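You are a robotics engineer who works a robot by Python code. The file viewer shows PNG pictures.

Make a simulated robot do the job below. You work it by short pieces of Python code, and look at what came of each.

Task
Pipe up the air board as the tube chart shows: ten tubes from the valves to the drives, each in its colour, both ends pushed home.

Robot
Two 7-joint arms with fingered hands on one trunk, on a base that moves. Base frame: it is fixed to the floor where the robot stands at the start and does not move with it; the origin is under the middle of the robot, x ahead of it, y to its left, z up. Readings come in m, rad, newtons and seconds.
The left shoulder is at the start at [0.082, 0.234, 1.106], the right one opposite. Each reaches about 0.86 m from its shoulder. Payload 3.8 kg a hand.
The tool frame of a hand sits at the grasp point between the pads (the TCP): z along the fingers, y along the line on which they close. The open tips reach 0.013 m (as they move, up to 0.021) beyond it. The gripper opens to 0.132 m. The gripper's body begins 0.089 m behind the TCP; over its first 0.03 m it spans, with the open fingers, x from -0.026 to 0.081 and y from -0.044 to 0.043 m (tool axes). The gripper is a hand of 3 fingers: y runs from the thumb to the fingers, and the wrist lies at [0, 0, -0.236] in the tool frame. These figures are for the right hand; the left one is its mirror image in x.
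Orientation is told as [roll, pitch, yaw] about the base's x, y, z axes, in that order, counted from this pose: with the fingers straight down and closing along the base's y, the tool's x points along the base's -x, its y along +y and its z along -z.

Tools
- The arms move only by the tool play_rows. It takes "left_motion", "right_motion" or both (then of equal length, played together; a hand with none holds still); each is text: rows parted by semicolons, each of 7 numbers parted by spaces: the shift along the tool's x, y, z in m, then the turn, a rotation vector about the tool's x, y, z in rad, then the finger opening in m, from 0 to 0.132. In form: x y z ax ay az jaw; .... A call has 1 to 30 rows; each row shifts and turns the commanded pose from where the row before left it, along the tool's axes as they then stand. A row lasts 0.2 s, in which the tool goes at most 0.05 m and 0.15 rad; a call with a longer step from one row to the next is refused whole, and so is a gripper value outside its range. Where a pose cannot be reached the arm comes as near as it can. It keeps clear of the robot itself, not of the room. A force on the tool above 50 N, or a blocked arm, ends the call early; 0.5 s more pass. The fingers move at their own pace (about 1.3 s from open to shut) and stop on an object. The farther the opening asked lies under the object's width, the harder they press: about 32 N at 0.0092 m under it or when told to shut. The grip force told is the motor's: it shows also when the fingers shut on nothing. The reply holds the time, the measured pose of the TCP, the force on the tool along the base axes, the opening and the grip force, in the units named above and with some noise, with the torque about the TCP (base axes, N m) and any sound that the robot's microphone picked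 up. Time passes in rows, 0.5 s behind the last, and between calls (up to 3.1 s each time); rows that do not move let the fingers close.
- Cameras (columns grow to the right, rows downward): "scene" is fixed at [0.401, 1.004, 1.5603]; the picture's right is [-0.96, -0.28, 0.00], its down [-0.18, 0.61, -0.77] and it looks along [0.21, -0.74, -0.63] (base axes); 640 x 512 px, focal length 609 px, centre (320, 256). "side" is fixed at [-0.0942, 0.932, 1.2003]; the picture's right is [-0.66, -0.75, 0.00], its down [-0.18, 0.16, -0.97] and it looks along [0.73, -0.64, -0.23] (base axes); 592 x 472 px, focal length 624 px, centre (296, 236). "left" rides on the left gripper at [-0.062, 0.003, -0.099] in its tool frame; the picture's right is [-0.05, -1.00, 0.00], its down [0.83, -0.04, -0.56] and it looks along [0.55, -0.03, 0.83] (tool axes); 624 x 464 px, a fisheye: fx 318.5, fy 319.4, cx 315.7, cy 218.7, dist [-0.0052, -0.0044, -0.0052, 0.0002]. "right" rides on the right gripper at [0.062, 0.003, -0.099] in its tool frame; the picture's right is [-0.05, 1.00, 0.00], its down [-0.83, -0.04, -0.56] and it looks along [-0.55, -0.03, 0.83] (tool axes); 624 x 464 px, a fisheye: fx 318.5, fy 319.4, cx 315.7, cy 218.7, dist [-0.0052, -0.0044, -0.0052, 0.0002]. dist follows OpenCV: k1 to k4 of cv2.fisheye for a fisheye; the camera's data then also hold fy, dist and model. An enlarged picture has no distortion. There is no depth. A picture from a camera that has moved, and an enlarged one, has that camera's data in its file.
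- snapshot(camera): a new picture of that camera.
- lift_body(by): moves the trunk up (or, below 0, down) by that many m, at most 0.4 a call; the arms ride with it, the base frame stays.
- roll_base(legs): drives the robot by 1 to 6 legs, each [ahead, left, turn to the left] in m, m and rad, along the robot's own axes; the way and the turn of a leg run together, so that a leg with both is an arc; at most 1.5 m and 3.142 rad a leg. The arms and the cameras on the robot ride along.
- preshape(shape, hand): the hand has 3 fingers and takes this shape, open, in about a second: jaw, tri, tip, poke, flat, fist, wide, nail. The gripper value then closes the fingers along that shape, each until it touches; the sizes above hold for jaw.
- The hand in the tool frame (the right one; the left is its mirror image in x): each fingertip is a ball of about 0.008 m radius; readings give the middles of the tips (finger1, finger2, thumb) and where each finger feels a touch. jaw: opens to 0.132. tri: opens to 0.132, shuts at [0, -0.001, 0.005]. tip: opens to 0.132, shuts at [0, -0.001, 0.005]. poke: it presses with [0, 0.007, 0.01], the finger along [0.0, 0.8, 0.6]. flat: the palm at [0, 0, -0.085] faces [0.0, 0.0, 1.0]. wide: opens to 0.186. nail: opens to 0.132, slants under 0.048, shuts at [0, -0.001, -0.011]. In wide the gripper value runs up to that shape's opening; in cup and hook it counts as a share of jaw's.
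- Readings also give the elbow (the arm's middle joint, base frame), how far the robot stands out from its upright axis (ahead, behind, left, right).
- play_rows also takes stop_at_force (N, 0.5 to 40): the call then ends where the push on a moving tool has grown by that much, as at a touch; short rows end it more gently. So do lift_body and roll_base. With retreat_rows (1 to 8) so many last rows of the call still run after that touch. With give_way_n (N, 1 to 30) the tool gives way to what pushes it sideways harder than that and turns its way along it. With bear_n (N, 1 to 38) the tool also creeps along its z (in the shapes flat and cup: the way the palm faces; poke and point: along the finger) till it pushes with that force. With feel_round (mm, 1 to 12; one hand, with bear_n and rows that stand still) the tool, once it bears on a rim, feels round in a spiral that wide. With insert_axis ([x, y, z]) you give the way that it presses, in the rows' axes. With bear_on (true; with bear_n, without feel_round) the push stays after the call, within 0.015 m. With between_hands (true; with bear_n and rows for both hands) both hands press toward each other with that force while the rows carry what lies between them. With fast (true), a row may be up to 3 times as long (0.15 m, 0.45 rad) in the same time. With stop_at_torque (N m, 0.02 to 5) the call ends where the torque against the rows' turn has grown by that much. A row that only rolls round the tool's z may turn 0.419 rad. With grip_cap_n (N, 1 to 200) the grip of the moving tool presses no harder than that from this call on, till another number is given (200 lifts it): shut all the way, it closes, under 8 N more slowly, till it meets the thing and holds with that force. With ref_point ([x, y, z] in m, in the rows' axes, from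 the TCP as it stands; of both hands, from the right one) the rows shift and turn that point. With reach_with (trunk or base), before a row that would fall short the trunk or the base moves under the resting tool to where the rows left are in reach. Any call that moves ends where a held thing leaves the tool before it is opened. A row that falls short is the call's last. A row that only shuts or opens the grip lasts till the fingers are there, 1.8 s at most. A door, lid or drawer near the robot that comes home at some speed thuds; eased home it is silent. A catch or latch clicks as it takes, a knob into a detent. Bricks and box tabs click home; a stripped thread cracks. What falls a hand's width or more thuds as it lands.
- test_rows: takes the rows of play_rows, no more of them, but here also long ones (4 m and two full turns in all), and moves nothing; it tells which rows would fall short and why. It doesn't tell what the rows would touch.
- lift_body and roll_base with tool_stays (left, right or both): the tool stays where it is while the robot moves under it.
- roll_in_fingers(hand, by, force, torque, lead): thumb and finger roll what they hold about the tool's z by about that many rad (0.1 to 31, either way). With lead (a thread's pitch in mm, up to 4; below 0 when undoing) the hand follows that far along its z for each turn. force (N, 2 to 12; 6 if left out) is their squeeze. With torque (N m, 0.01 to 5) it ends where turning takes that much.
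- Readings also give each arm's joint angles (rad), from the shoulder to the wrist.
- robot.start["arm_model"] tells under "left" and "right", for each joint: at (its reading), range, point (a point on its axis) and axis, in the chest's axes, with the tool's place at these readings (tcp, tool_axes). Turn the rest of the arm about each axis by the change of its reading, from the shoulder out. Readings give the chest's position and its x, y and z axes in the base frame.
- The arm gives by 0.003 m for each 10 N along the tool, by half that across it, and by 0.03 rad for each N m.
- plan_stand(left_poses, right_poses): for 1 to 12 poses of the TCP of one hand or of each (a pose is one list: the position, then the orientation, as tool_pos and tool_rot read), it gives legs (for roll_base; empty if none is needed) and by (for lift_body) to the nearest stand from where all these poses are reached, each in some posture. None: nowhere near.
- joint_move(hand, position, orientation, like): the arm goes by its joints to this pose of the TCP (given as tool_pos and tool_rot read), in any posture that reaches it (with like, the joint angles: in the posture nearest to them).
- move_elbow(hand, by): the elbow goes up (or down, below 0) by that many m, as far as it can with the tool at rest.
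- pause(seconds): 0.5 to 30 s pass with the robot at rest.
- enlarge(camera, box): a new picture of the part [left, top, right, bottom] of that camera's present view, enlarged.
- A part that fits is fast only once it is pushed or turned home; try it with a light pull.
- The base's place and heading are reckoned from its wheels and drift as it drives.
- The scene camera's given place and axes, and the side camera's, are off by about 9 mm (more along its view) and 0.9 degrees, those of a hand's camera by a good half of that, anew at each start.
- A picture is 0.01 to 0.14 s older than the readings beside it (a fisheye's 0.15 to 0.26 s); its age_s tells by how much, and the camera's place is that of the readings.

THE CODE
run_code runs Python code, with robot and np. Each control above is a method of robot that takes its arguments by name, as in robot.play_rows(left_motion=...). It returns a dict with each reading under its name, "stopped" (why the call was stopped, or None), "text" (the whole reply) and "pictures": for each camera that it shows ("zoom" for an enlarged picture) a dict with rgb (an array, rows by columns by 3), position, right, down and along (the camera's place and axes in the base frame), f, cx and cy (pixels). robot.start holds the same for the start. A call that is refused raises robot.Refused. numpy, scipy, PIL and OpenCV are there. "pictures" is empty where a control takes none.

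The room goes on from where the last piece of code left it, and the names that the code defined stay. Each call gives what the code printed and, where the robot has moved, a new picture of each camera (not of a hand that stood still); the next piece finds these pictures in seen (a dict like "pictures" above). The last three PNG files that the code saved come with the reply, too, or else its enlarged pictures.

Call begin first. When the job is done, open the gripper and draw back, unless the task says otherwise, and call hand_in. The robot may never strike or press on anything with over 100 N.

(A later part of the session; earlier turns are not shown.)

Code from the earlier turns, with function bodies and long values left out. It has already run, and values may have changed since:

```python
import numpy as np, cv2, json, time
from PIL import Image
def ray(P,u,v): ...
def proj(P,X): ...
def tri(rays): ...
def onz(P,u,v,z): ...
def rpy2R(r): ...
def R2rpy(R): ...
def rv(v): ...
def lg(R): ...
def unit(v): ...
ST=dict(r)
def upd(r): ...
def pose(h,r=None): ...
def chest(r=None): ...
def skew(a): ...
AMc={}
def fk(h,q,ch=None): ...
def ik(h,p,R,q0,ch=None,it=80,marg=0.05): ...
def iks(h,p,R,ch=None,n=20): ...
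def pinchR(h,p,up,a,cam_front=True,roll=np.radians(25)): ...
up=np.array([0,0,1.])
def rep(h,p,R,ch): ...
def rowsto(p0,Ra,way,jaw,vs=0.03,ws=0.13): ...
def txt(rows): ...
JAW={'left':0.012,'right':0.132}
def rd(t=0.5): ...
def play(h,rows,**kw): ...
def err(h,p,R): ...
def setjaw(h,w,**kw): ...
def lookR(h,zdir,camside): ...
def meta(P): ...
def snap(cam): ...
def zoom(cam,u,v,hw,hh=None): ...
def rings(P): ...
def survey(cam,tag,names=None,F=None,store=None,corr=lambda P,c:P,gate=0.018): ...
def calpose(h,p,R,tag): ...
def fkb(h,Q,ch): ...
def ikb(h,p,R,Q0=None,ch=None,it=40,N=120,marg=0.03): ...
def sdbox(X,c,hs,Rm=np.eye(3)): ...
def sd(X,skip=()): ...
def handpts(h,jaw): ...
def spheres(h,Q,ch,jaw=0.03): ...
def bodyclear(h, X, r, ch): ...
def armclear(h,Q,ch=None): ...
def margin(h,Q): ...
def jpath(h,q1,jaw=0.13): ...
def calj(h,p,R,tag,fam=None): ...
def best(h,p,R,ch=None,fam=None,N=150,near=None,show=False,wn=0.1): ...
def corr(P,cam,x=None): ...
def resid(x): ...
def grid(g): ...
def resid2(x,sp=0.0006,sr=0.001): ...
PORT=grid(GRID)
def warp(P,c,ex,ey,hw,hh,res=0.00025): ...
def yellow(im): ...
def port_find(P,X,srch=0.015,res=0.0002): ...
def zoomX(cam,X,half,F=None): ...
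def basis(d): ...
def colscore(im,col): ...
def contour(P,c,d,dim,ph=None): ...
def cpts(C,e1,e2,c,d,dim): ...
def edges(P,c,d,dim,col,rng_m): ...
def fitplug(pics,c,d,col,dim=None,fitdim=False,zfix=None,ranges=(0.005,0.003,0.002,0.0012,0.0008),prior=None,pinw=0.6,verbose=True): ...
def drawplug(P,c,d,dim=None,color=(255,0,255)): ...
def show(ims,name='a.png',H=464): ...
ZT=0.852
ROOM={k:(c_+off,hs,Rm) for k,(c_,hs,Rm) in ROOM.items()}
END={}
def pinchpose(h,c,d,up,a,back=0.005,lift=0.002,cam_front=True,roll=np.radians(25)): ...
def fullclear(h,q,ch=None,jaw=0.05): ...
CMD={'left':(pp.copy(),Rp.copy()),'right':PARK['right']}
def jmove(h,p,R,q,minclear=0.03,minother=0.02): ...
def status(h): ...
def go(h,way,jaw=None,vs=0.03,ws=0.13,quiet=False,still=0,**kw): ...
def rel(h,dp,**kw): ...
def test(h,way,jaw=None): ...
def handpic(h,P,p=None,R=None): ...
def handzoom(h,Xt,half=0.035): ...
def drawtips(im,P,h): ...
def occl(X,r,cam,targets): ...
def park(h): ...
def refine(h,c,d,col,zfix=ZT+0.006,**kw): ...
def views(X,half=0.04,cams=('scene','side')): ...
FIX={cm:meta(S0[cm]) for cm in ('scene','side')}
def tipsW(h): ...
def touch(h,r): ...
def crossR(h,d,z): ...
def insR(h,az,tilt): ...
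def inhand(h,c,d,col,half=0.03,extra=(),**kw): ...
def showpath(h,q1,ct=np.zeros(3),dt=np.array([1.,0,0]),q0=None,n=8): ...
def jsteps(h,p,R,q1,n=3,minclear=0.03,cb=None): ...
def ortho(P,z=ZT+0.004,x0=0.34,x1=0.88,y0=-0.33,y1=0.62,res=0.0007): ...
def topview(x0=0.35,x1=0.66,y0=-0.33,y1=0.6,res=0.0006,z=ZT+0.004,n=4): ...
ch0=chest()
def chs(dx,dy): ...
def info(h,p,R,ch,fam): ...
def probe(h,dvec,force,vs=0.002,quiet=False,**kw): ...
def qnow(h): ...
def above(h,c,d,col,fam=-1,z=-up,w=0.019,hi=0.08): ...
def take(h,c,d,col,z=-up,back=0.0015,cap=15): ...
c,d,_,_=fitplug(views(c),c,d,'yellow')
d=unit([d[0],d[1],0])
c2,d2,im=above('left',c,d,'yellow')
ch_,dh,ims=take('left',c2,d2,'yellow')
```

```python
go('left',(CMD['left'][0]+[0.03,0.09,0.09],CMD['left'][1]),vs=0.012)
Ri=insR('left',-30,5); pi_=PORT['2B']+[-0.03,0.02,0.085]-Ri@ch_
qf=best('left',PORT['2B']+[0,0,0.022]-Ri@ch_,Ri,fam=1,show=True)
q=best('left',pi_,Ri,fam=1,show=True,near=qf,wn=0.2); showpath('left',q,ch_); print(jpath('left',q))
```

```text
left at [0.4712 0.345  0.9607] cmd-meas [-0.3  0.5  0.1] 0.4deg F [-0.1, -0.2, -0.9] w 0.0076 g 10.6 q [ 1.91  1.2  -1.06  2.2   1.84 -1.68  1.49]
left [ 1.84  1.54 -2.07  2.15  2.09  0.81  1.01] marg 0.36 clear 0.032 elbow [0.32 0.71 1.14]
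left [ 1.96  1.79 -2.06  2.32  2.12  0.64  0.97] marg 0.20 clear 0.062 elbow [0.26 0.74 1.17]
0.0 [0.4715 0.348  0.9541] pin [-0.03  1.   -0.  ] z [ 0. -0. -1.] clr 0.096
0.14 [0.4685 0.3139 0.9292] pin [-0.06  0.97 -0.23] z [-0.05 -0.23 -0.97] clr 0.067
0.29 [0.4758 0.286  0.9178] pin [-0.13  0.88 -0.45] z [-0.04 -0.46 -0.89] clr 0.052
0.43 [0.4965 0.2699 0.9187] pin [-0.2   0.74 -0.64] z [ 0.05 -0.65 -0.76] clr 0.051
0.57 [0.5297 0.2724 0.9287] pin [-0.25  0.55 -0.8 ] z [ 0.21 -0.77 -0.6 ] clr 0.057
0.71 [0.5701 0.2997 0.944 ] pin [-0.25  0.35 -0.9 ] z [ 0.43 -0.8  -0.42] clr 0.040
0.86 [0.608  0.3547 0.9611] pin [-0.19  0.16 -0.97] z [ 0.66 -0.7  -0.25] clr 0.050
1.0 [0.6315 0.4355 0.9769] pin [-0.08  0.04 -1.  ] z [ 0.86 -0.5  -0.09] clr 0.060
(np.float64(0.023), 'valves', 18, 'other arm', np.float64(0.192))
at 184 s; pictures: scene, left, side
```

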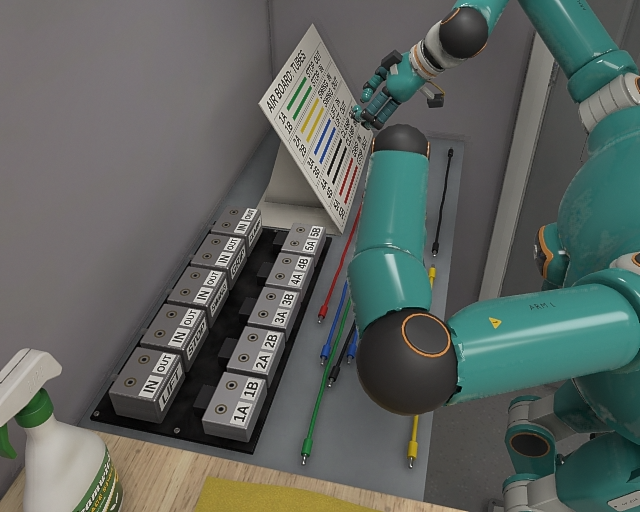

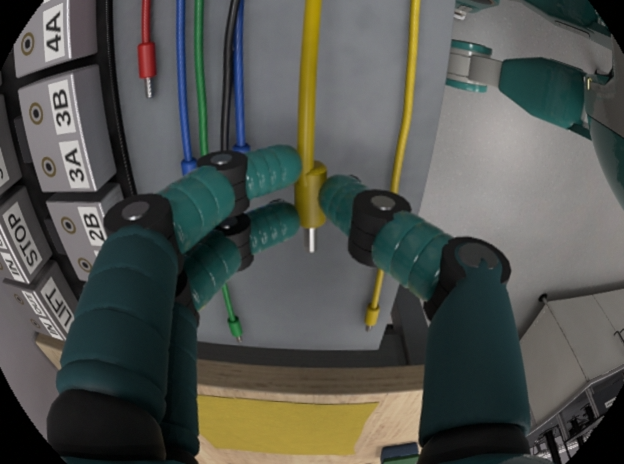

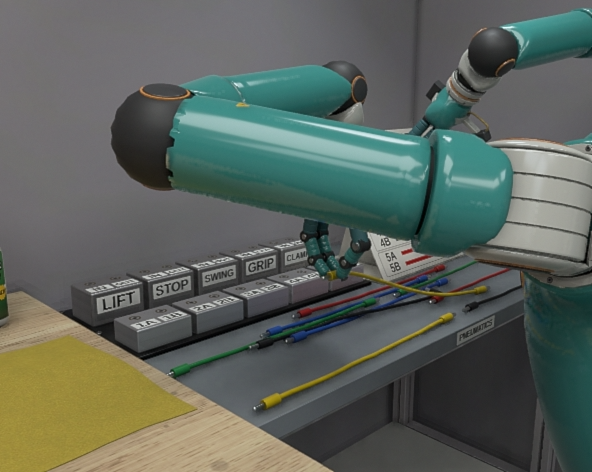

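```python
def plan_j(h,q1,ct,via=(),n=8,q0=None):
    m=AMc[h]; q0=qnow(h) if q0 is None else q0; ch=chest()
    def pt(q):
        t,R,pts,axs=fk(h,q,ch); x=t+R@ct; return x,np.cross(axs,x-pts).T
    W=np.array([pt(q0)[0]]+[np.array(v,float) for v in via]+[pt(q1)[0]]); fs=np.linspace(0,1,len(W)); out=[]
    Wt=np.diag([1,1,1,1,0.3,0.3,0.3])
    for f in np.linspace(0,1,n+1)[1:]:
        q=q0+f*(q1-q0); tg=np.array([np.interp(f,fs,W[:,i]) for i in range(3)])
        for _ in range(25):
            x,J=pt(q); q=np.clip(q+Wt@J.T@np.linalg.solve(J@Wt@J.T+1e-4*np.eye(3),tg-x),m['lo']+0.08,m['hi']-0.08)
        out.append(q)
    out[-1]=q1; return out
def checkplan(h,Qs,ct,dt,verbose=True):
    q0=qnow(h); o='right' if h=='left' else 'left'; Xo,ro,_=spheres(o,qnow(o)[None],chest(),JAW[o]); mc=9; mo=9
    for q in Qs:
        Q=q0+np.linspace(0,1,5)[:,None]*(q-q0); X,r,nh=spheres(h,Q,chest(),max(JAW[h],0.012)); d,w=sd(X); d=d-r
        do=(np.linalg.norm(X[:,:,None]-Xo[0][None,None],axis=-1)-r[None,:,None]-ro).min(); mc=min(mc,d.min()); mo=min(mo,do)
        t,R,_,_=fk(h,q); q0=q
        if verbose: print(np.round(q,2),np.round(t+R@ct,3),'pin',np.round(R@dt,2),'z',np.round(R[:,2],2),'clr %.3f %s other %.3f'%(d.min(),list(ROOM)[w.ravel()[d.argmin()]],do))
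    return mc,mo
def runplan(h,Qs,p=None,R=None,cb=None):
    for i,q in enumerate(Qs):
        t,Rq=(p,R) if (i==len(Qs)-1 and p is not None) else fk(h,q)[:2]
        r=upd(robot.joint_move(hand=h,position=[float(x) for x in t],orientation=[float(x) for x in R2rpy(Rq)],like=[float(x) for x in q]))
        if r['stopped']: print('STOPPED',i,r['stopped']); CMD[h]=pose(h); return False
        CMD[h]=(np.array(t,float),Rq)
        if np.abs(qnow(h)-q).max()>0.5: print('posture differs',qnow(h),q); return False
        if cb and cb(i) is False: return False
    status(h); return True
Qs=plan_j('left',q,ch_,via=[(0.53,0.39,0.97)]); checkplan('left',Qs,ch_,dh)
show([zoom('side',410,285,95,70)['rgb'],zoomX('side',pose('left')[0],0.05,FIX['side'])['rgb']])
```

```text
[ 1.96  1.41 -1.17  2.22  1.88 -1.42  1.43] [0.486 0.358 0.958] pin [-0.17  0.97 -0.19] z [ 0.05 -0.18 -0.98] clr 0.096 table other 0.193
[ 1.99  1.6  -1.29  2.26  1.92 -1.15  1.36] [0.501 0.369 0.962] pin [-0.26  0.88 -0.39] z [ 0.13 -0.36 -0.92] clr 0.098 table other 0.219
[ 2.    1.77 -1.42  2.3   1.96 -0.87  1.3 ] [0.515 0.379 0.966] pin [-0.33  0.75 -0.58] z [ 0.25 -0.51 -0.82] clr 0.100 table other 0.253
[ 1.99  1.91 -1.56  2.35  1.99 -0.57  1.23] [0.53 0.39 0.97] pin [-0.35  0.57 -0.74] z [ 0.39 -0.62 -0.68] clr 0.099 valves other 0.289
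[ 1.97  1.96 -1.7   2.36  2.02 -0.26  1.17] [0.555 0.401 0.972] pin [-0.34  0.38 -0.86] z [ 0.54 -0.67 -0.52] clr 0.082 valves other 0.325
[ 1.95  1.95 -1.83  2.36  2.05  0.05  1.1 ] [0.581 0.413 0.973] pin [-0.28  0.21 -0.94] z [ 0.67 -0.65 -0.36] clr 0.070 valves other 0.331
[ 1.95  1.89 -1.95  2.35  2.09  0.35  1.04] [0.606 0.424 0.975] pin [-0.19  0.08 -0.98] z [ 0.78 -0.59 -0.21] clr 0.064 valves other 0.338
[ 1.96  1.79 -2.06  2.32  2.12  0.64  0.97] [0.631 0.436 0.977] pin [-0.08  0.01 -1.  ] z [ 0.86 -0.5  -0.09] clr 0.060 wood other 0.345
at 187 s; pictures: a.png
```

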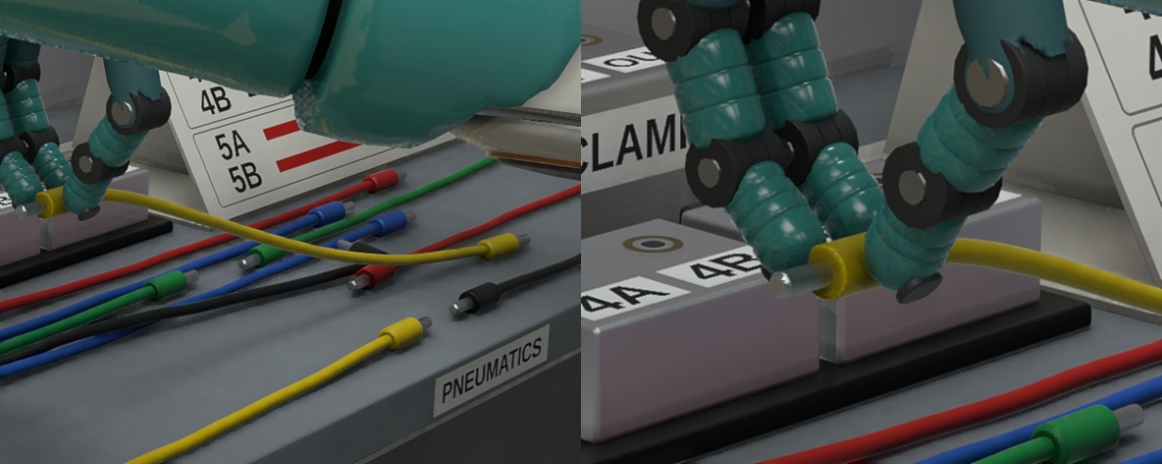

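```python
def cbt(h):
    def f(i): print(i,ST[h+'_grip_width'],np.round(np.array([t if t else [np.nan]*3 for t in ST.get(h+'_touch') or [None]*3])*1e3,1).tolist())
    return f
runplan('left',Qs,pi_,Ri,cb=cbt('left')); rd(1)
ch_,dh,ims=inhand('left',ch_,dh,'yellow',extra=('scene','side'),ranges=(0.003,0.002,0.001,0.0008)); show(ims)
```

```text
0 0.0074 [[-8.9, 6.0, 7.0], [10.3, 5.3, 7.4], [0.1, -6.0, 5.7]]
1 0.0074 [[-8.5, 6.0, 7.3], [11.4, 4.2, 7.6], [0.6, -5.3, 6.6]]
STOPPED 2 stopped (left hand): the held thing left the tool; the commanded pose is now the measured one
plug yellow [ 0.001  -0.0005  0.0042] [ 0.9792 -0.0749  0.1886] inl 24 / 29
at 193 s; pictures: scene, right, left, side, a.png
```

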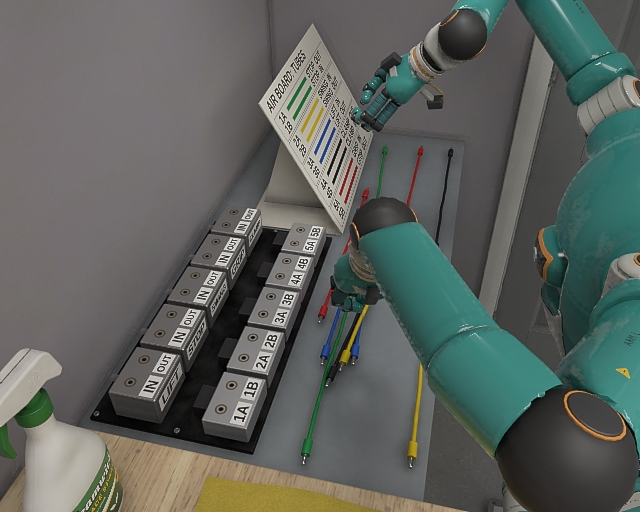

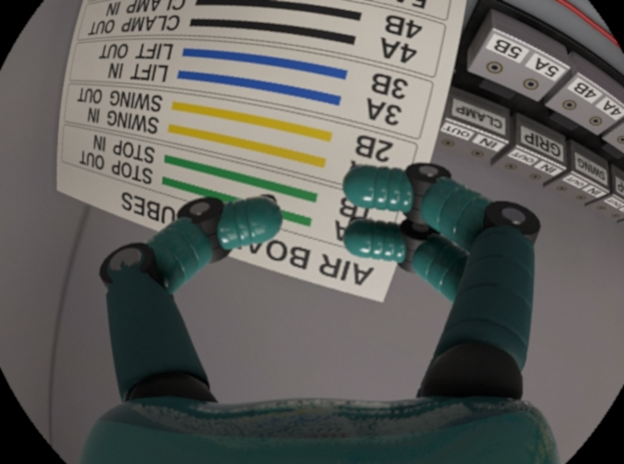

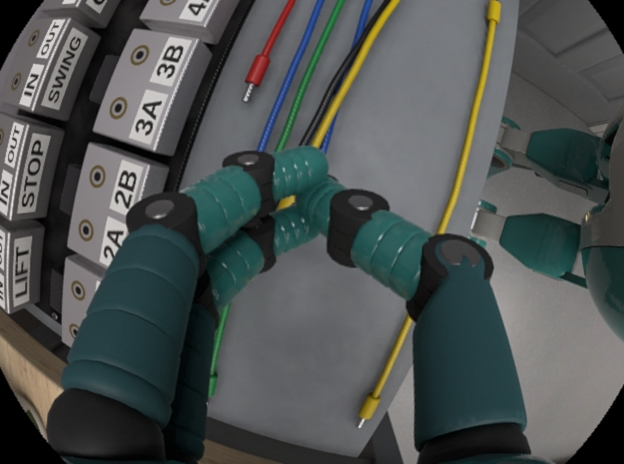

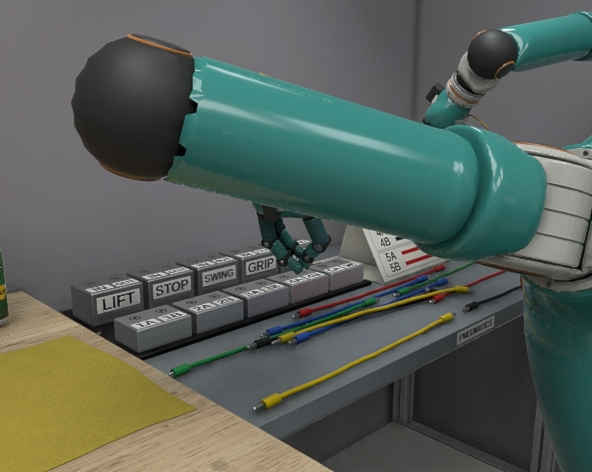

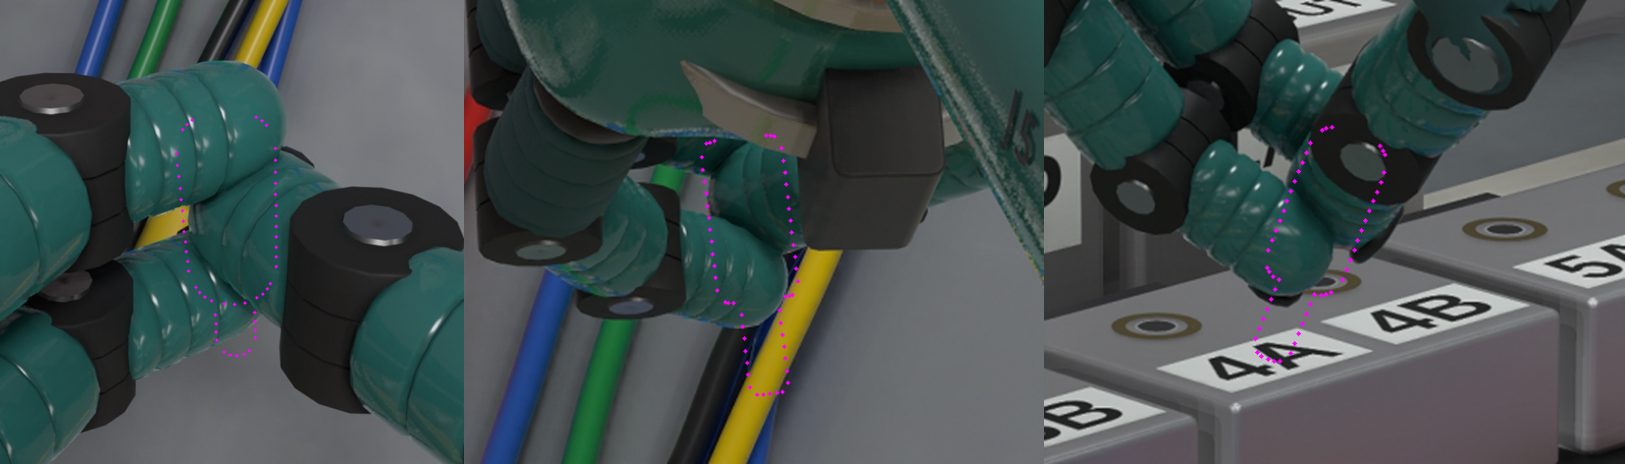

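```python
setjaw('left',0.02,grip_cap_n=200); park('left'); rd()
Image.fromarray(topview()).save('a.png')
```

```text
jmove 0.102 table 0.27 stopped None [2.281, 1.663, -0.857, 1.545, 1.58, -1.623, -1.203] err [0.9 0.8 0.4]
at 200 s; pictures: scene, left, side, a.png
```

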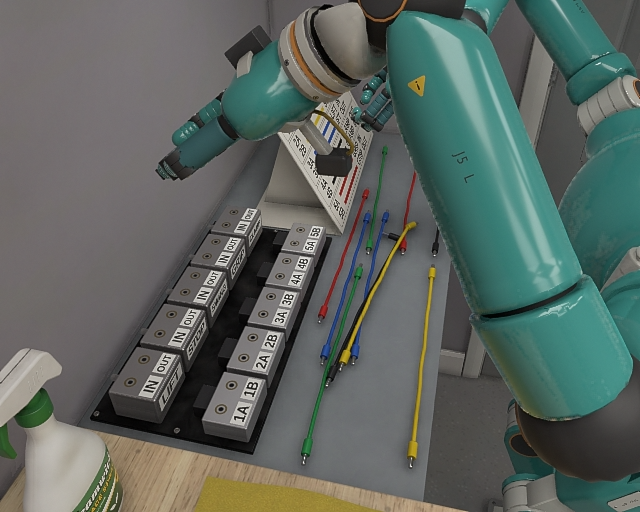

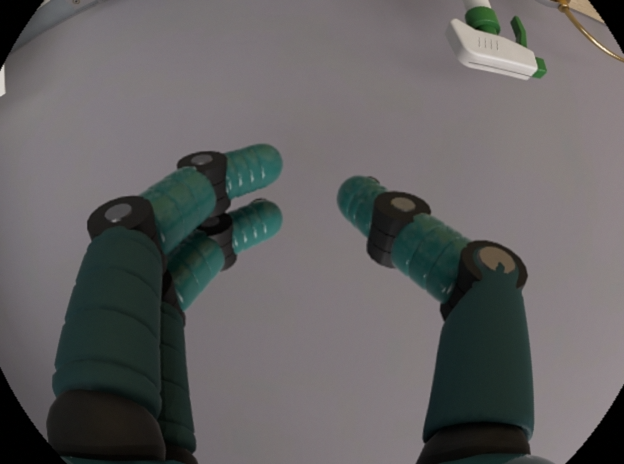

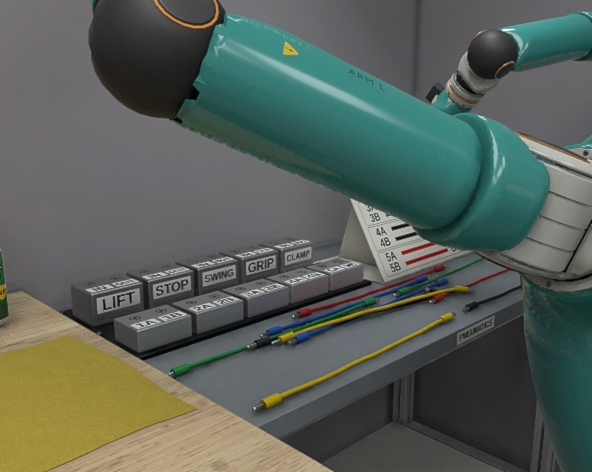

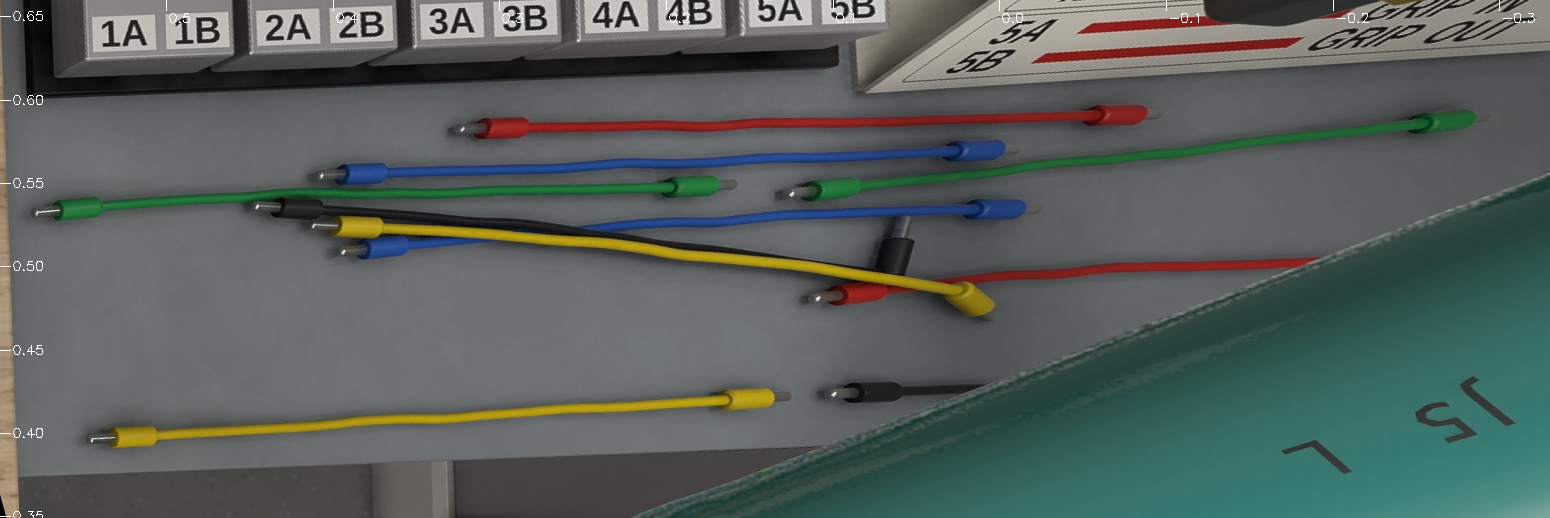

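```python
upd(robot.preshape(shape='jaw',hand='right')); JAW['right']=0.02
c,d=np.array([0.420,0.156,0.858]),unit([0.055,-1,0]); c,d,_,_=fitplug(views(c),c,d,'yellow'); d=unit([d[0],d[1],0])
c2,d2,im=above('right',c,d,'yellow',w=0.018); show([im])
```

```text
plug yellow [0.4208 0.1554 0.8577] [ 0.0554 -0.9984  0.006 ] inl 85 / 92 
right [ 2.54  0.94 -1.71  2.23  2.01 -1.19  1.61] marg 0.28 clear 0.103 elbow [ 0.42 -0.13  1.28]
jmove 0.079 table 0.297 stopped None [2.491, 0.948, -1.655, 2.231, 1.984, -1.234, 1.632] err [-0.4  0.3 -0.4]
plug yellow [0.4212 0.1556 0.858 ] [ 0.0639 -0.9979 -0.0046] inl 52 / 56 
shift [0.3921 0.1223 0.2236]
at 207 s; pictures: scene, right, side, a.png
```

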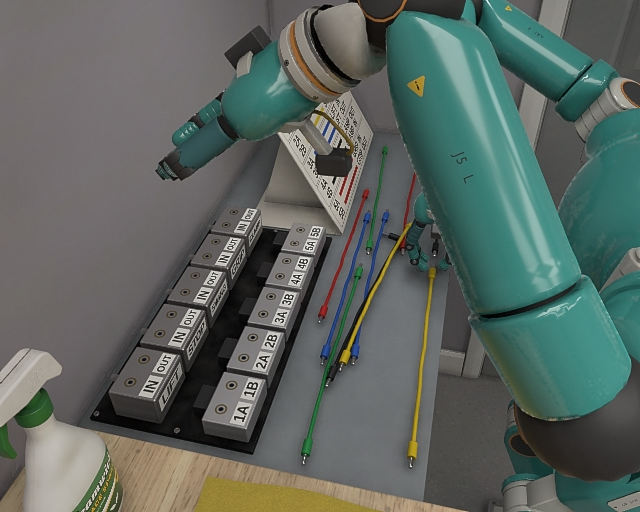

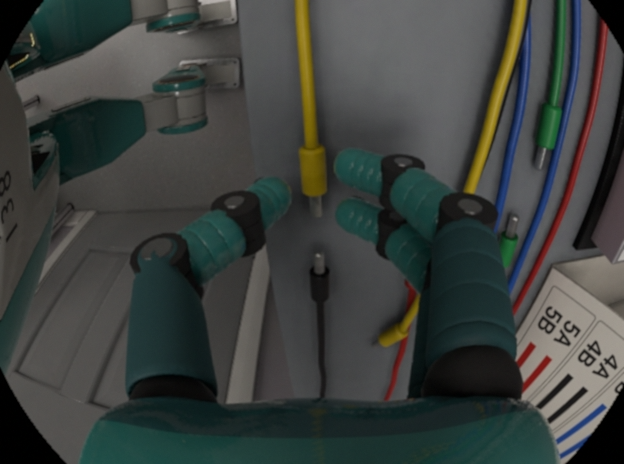

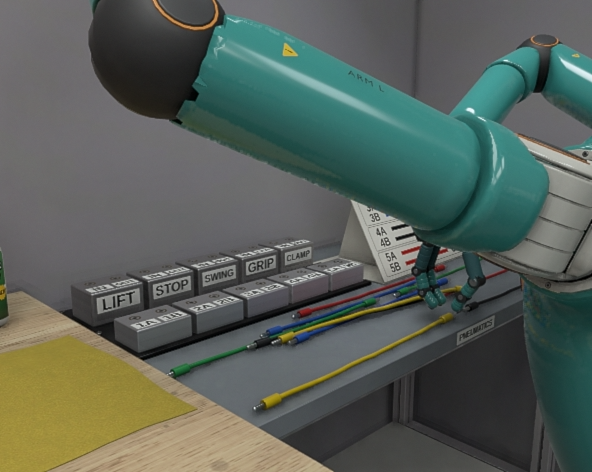

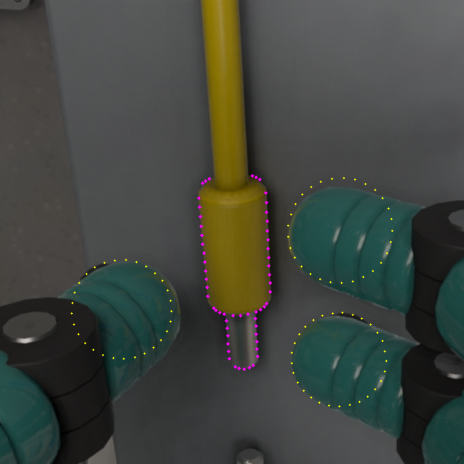

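```python
h='right'; R=crossR(h,d2,-up); p=np.array([c2[0],c2[1],ZT+0.0125])+R[:,1]*0.0005
go(h,(p+[0,0,0.013],R),quiet=True,vs=0.01); setjaw(h,0.015)
r,s=probe(h,[0,0,-0.018],3)
for k in range(4):
    rel(h,[0,0,-0.001],quiet=True); r=rd(1.0); print(k,'z',pose(h)[0][2],'cmd',round(CMD[h][0][2],4),'F',r[h+'_mean force'],ST[h+'_fingertips'],touch(h,r))
    if r[h+'_mean force'][2]>9: break
setjaw(h,0.0,grip_cap_n=4); r=rd(); print('closed',r[h+'_mean force'],ST[h+'_fingertips'],touch(h,r))
box=[250,130,390,280]; ims=[robot.enlarge(camera=h,box=box)['pictures']['zoom']['rgb']]
rel(h,[0,0,0.011],vs=0.004,quiet=True); r=setjaw(h,0.0,grip_cap_n=10)
for k in range(3):
    r=rd(1 if k==0 else 15); print(ST['t'],ST[h+'_grip_width'],ST[h+'_grasp_force'],ST[h+'_fingertips'],touch(h,r))
    P=robot.enlarge(camera=h,box=box)['pictures']['zoom']; ims.append(P['rgb'])
    fitplug([handpic(h,P)],[0,-0.0005,0.0075],[-1,0,0],'yellow',ranges=(0.003,0.002,0.001,0.0008))
show(ims)
```

```text
probe 14.8 of 18.0 mm stopped F [-0.2, -0.4, 1.1] touch [None, [-0.0119, 0.0138, 0.0141], None] []
0 z 0.8641 cmd 0.8617 F [-0.02, -0.32, 3.02] [[0.0114, 0.0154, 0.0051], [-0.0122, 0.0158, 0.0058], [-0.0003, -0.0151, 0.0044]] [None, None, [0.0001, -0.0194, 0.015]]
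right at [0.4213 0.1553 0.8641] cmd-meas [ 0.4  0.3 -3.4] 0.2deg F [-1.8, -0.6, 7.2] w 0.014 g 0.1 q [ 2.36  0.86 -1.77  2.26  1.76 -1.11  1.72]
1 z 0.8639 cmd 0.8607 F [-0.87, -1.75, 7.76] [[0.0119, 0.0147, 0.0048], [-0.0117, 0.0154, 0.0052], [0.0001, -0.0172, 0.004]] [[0.0113, 0.015, 0.0148], [-0.0115, 0.014, 0.0143], [0.0001, -0.0188, 0.0142]]
right at [0.4218 0.1553 0.8638] cmd-meas [-0.1  0.3 -4.1] 0.2deg F [-0.6, -1.4, 6.4] w 0.0159 g 0.0 q [ 2.36  0.86 -1.77  2.26  1.75 -1.11  1.72]
2 z 0.8639 cmd 0.8597 F [-1.1, -1.39, 7.16] [[0.0119, 0.016, 0.0049], [-0.0117, 0.0154, 0.0052], [0.0001, -0.0172, 0.004]] [None, [-0.0124, 0.0145, 0.0135], [0.0008, -0.0189, 0.0137]]
right at [0.421  0.1552 0.864 ] cmd-meas [ 0.7  0.4 -5.3] 0.3deg F [-1.2, 0.2, 9.1] w 0.0146 g 0.0 q [ 2.36  0.86 -1.77  2.26  1.76 -1.11  1.72]
3 z 0.8639 cmd 0.8587 F [-0.4, 0.22, 9.27] [[0.0119, 0.016, 0.0049], [-0.0122, 0.0152, 0.0052], [-0.0004, -0.016, 0.0043]] [[0.0111, 0.0135, 0.0136], [-0.0121, 0.0142, 0.0143], [-0.0009, -0.0187, 0.014]]
closed [-0.75, 0.14, 9.16] [[0.0115, 0.0116, 0.0049], [-0.0117, 0.0105, 0.0051], [-0.0002, -0.0142, 0.0043]] [[0.01, 0.0072, 0.0105], [-0.0119, 0.0074, 0.0108], [-0.0008, -0.0115, 0.011]]
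220.4 0.0063 9.8 [[0.0113, 0.0115, 0.0046], [-0.0124, 0.0103, 0.0048], [-0.0001, -0.013, 0.0043]] [[0.0096, 0.0052, 0.007], [-0.0116, 0.0042, 0.007], [-0.0003, -0.0073, 0.007]]
plug yellow [-0.0015 -0.0006  0.0087] [-0.9992 -0.0238 -0.0328] inl 41 / 47 
235.4 0.0067 10.2 [[0.0113, 0.0115, 0.0046], [-0.0128, 0.0114, 0.0053], [-0.0001, -0.0121, 0.0041]] [[0.0095, 0.0048, 0.007], [-0.011, 0.0052, 0.0071], [-0.0005, -0.0056, 0.0061]]
plug yellow [-0.0018 -0.0004  0.009 ] [-0.9993 -0.0125 -0.0355] inl 41 / 47 
250.4 0.0061 10.0 [[0.0113, 0.0115, 0.0046], [-0.012, 0.0096, 0.0055], [-0.0001, -0.0121, 0.0041]] [[0.0109, 0.0054, 0.0073], [-0.0114, 0.0046, 0.0073], [0.0, -0.0068, 0.0065]]
plug yellow [-0.0015 -0.0006  0.0089] [-0.9996 -0.0203 -0.0216] inl 39 / 44
at 250 s; pictures: scene, right, side, a.png
```

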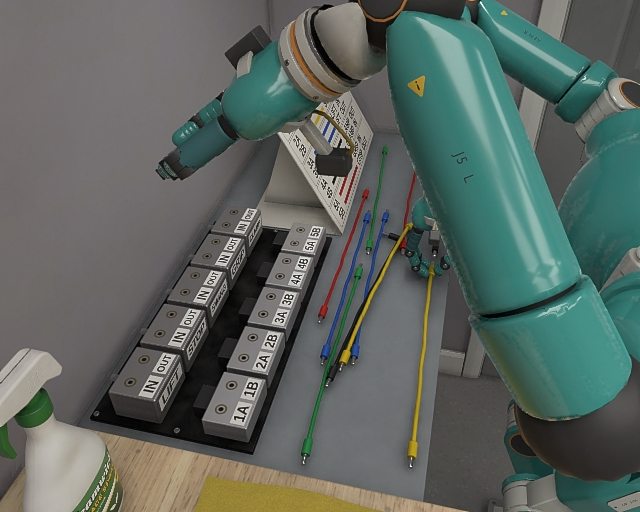

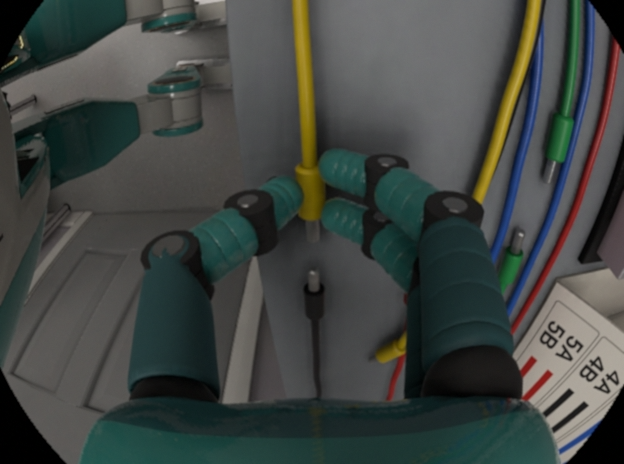

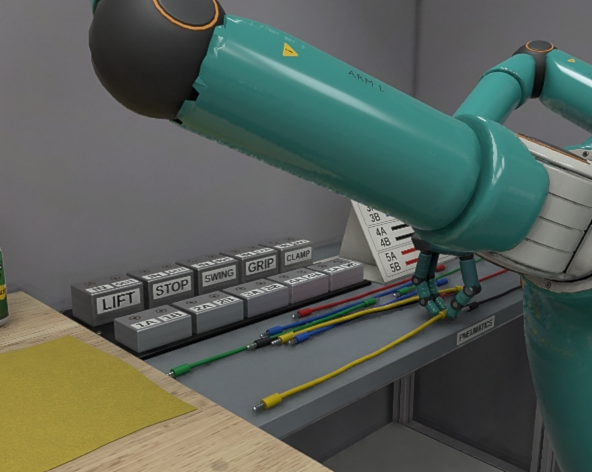

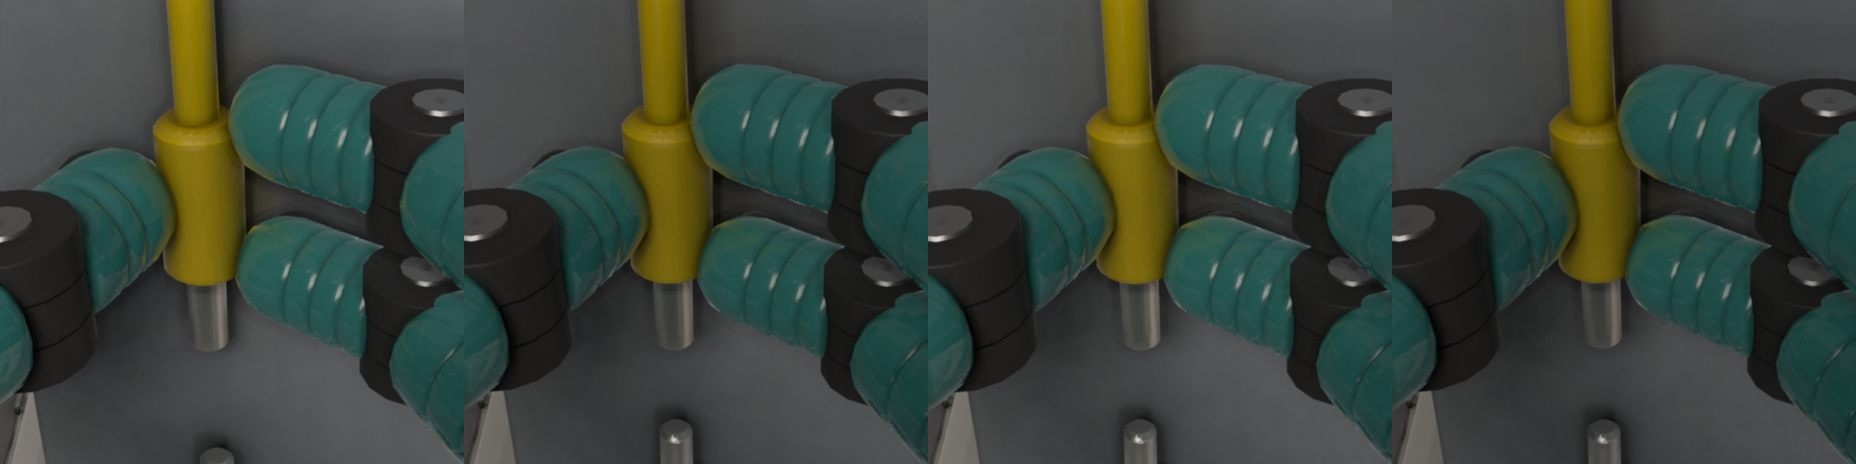

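```python
ca=np.array([-0.0015,-0.0006,0.0088]); da=np.array([-1.,0,0])
def plugpose(c,R,ct): return (np.array(c,float)-R@ct,R)
Ra0=CMD['right'][1]
def RA(ang): return rv(np.array([0,-1.,0])*np.radians(ang))@Ra0
way=[plugpose((0.46,0.19,0.96),RA(15),ca),plugpose((0.50,0.25,1.08),RA(40),ca),plugpose((0.52,0.32,1.18),RA(65),ca),plugpose((0.52,0.36,1.235),RA(75),ca)]
print(RA(75)); print(test('right',way))
for p_,R_ in way: best('right',p_,R_,fam=-1,show=True,near=qnow('right'))
```

```text
[[-0.0165  0.2583  0.9659]
 [ 0.998   0.0639  0.    ]
 [-0.0618  0.9639 -0.2588]]
every row is in reach
right [ 2.63  0.83 -1.7   2.2   1.82 -1.21  1.77] marg 0.32 clear 0.075 elbow [ 0.42 -0.09  1.3 ]
right [ 2.62  0.67 -1.37  2.05  1.55 -1.64  1.89] marg 0.34 clear 0.042 elbow [ 0.42 -0.04  1.31]
right [ 2.77  0.45 -1.37  1.87  1.25 -1.81  1.88] marg 0.20 clear 0.030 elbow [0.39 0.04 1.33]
right [ 2.82  0.33 -1.35  1.71  1.1  -1.87  1.79] marg 0.14 clear 0.032 elbow [0.37 0.08 1.33]
at 250 s; pictures: scene, side
```

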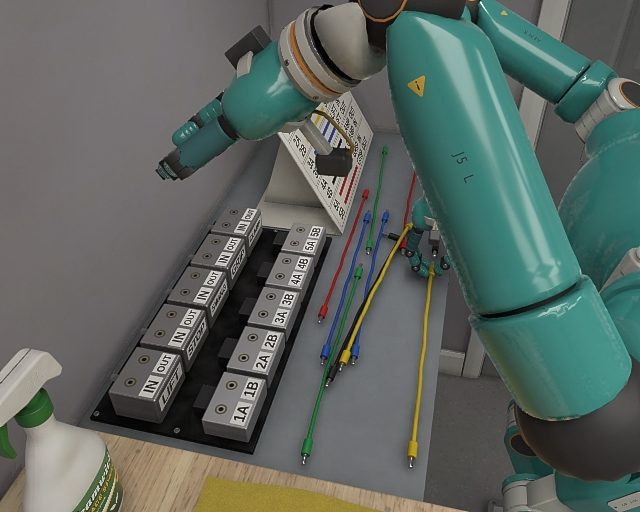

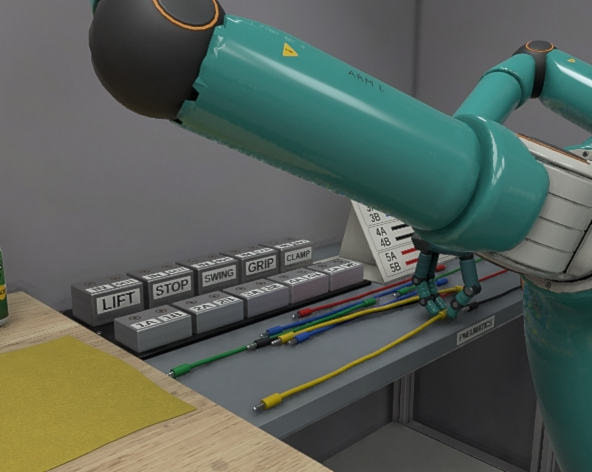

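```python
def RA(ang,yaw): return rv(up*np.radians(yaw))@rv(np.array([0,-1.,0])*np.radians(ang))@Ra0
way=[plugpose((0.45,0.19,0.96),RA(15,10),ca),plugpose((0.47,0.27,1.08),RA(40,35),ca),plugpose((0.47,0.36,1.17),RA(65,55),ca),plugpose((0.47,0.42,1.215),RA(75,60),ca)]
print(test('right',way))
Qs=[best('right',p_,R_,fam=-1,show=True,near=qnow('right')) for p_,R_ in way]; print(checkplan('right',Qs,ca,da))
ims=[]
for w in way[:2]:
    r=go('right',w,vs=0.012,ws=0.06,still=2); print(touch('right',r))
    if r['stopped']: break
```

```text
every row is in reach
right [ 2.63  0.86 -1.69  2.25  1.8  -1.17  1.63] marg 0.27 clear 0.067 elbow [ 0.41 -0.1   1.3 ]
right [ 2.7   0.91 -1.46  2.26  1.55 -1.15  1.4 ] marg 0.26 clear 0.033 elbow [ 0.39 -0.11  1.32]
right [ 2.38  0.83 -1.08  2.24  1.09 -1.12  1.24] marg 0.27 clear 0.037 elbow [ 0.45 -0.1   1.25]
right [ 2.55  0.78 -1.28  2.12  0.89 -0.86  1.41] marg 0.39 clear 0.047 elbow [ 0.43 -0.07  1.29]
[ 2.63  0.86 -1.69  2.25  1.8  -1.17  1.63] [0.45 0.19 0.96] pin [ 0.23 -0.97  0.02] z [ 0.25  0.04 -0.97] clr 0.007 table other 0.263
[ 2.7   0.91 -1.46  2.26  1.55 -1.15  1.4 ] [0.47 0.27 1.08] pin [ 0.61 -0.79  0.04] z [ 0.53  0.37 -0.77] clr 0.100 table other 0.213
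[ 2.38  0.83 -1.08  2.24  1.09 -1.12  1.24] [0.47 0.36 1.17] pin [ 0.83 -0.55  0.06] z [ 0.52  0.74 -0.42] clr 0.210 wall2 other 0.191
[ 2.55  0.78 -1.28  2.12  0.89 -0.86  1.41] [0.47  0.42  1.215] pin [ 0.87 -0.48  0.06] z [ 0.48  0.84 -0.26] clr 0.216 wall2 other 0.172
(np.float64(0.00672658418704513), np.float64(0.17195549101268406))
right at [0.4483 0.1892 0.9702] cmd-meas [-0.3  2.  -1.6] 0.3deg F [-0.3, 0.5, 0.6] w 0.0058 g 9.7 q [ 2.58  0.87 -1.63  2.24  1.79 -1.23  1.64]
[[0.0098, 0.0043, 0.0075], [-0.0114, 0.0051, 0.0068], [-0.0003, -0.0059, 0.0077]]
STOPPED right stopped in row 12 (right hand): the held thing left the tool; the commanded pose is now the measured one
['heard: thud']
right at [0.4614 0.2543 1.0666] cmd-meas [0. 0. 0.] 0.0deg F [1.2, 0.0, -0.1] w 0.0 g 8.1 q [ 2.64  0.9  -1.44  2.26  1.59 -1.22  1.45]
None
at 256 s; pictures: scene, right, side
```

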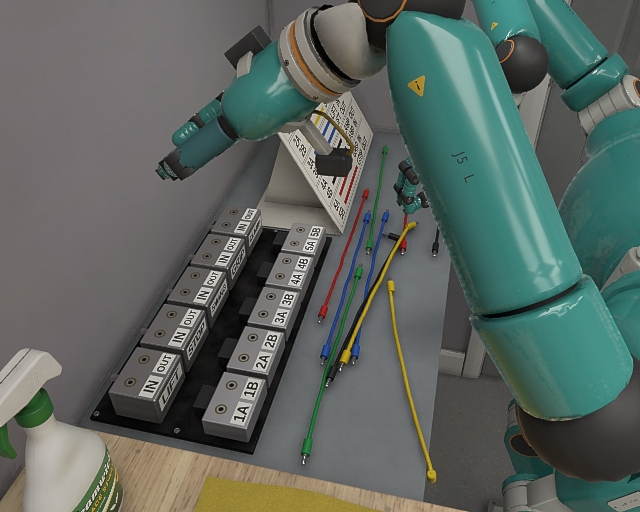

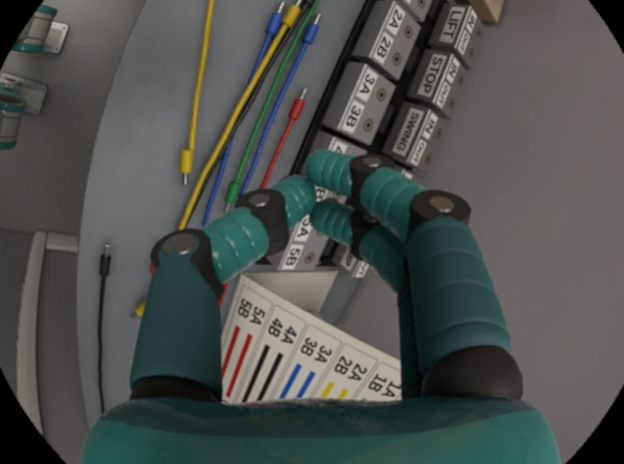

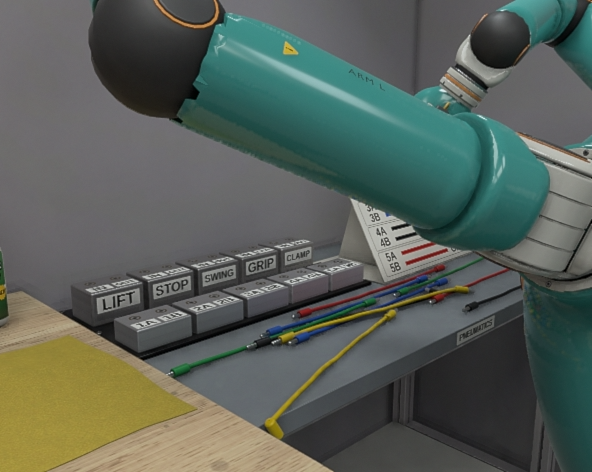

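```python
setjaw('right',0.02,grip_cap_n=200); park('right'); rd()
show([zoomX('scene',np.array([0.39,0.52,0.85]),0.06,FIX['scene'])['rgb'],zoomX('side',np.array([0.38,0.53,0.85]),0.05,FIX['side'])['rgb'],zoomX('scene',np.array([0.48,0.2,0.86]),0.06,FIX['scene'])['rgb']],'b.png')
upd(robot.preshape(shape='nail',hand='left')); setjaw('left',0.018)
h='left'; c,d=END['g_aL']; c,d,_,_=fitplug(views(c),c,d,'green'); d=unit([d[0],d[1],0])
R=crossR(h,d,-up); p=np.array([c[0],c[1],ZT-0.003])
q=best(h,p+[0,0,0.09],R,fam=-1,near=qnow(h),wn=0.03,show=True); jmove(h,p+[0,0,0.09],R,q)
go(h,(p+[0,0,0.02],R),still=2,quiet=True); c2,d2,im,_=refine(h,c,d,'green')
p=np.array([c2[0],c2[1],ZT-0.003])+R[:,1]*0.001
go(h,(p+[0,0,0.012],R),quiet=True,vs=0.01); r,s=probe(h,[0,0,-0.018],3); rel(h,[0,0,-0.002],quiet=True); r=rd(1)
print(pose(h)[0],r[h+'_mean force'],ST[h+'_fingertips'],touch(h,r))
show([im]+[P['rgb'] for P in views(c2)])
```

```text
jmove 0.098 wall2 0.218 stopped None [2.632, 1.302, -1.705, 2.274, 1.339, -1.524, -0.264] err [0.1 0.5 1.3]
plug green [0.5349 0.5555 0.8579] [-0.094   0.9956  0.0019] inl 99 / 101 
left [ 2.35  1.69 -1.86  1.95  1.87 -1.44  0.75] marg 0.57 clear 0.159 elbow [0.28 0.71 1.21]
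jmove 0.044 wood 0.386 stopped None [2.279, 1.702, -1.768, 1.953, 1.859, -1.452, 0.759] err [ 0.6 -0.1  0.4]
plug green [0.536  0.5567 0.858 ] [-0.1005  0.9894 -0.1046] inl 38 / 56 
shift [1.1432 1.2259 0.0996]
left at [0.5343 0.555  0.8609] cmd-meas [2.7 1.8 0.1] 0.3deg F [0.5, -0.9, 0.0] w 0.0176 g 0.1 q [ 2.11  1.66 -1.81  1.98  1.75 -1.26  0.78]
probe 14.3 of 18.0 mm stopped F [0.2, 0.6, 0.6] touch [[-0.0107, 0.0169, -0.0022], [0.0116, 0.017, -0.0038], None] []
[0.5361 0.5555 0.8465] [0.83, 0.85, 4.42] [[-0.0119, 0.0175, -0.0114], [0.0126, 0.0167, -0.0111], [-0.0002, -0.0176, -0.0124]] [None, [0.0128, 0.0147, -0.0034], [0.0006, -0.0183, -0.0027]]
at 274 s; pictures: scene, right, left, side, b.png, a.png
```

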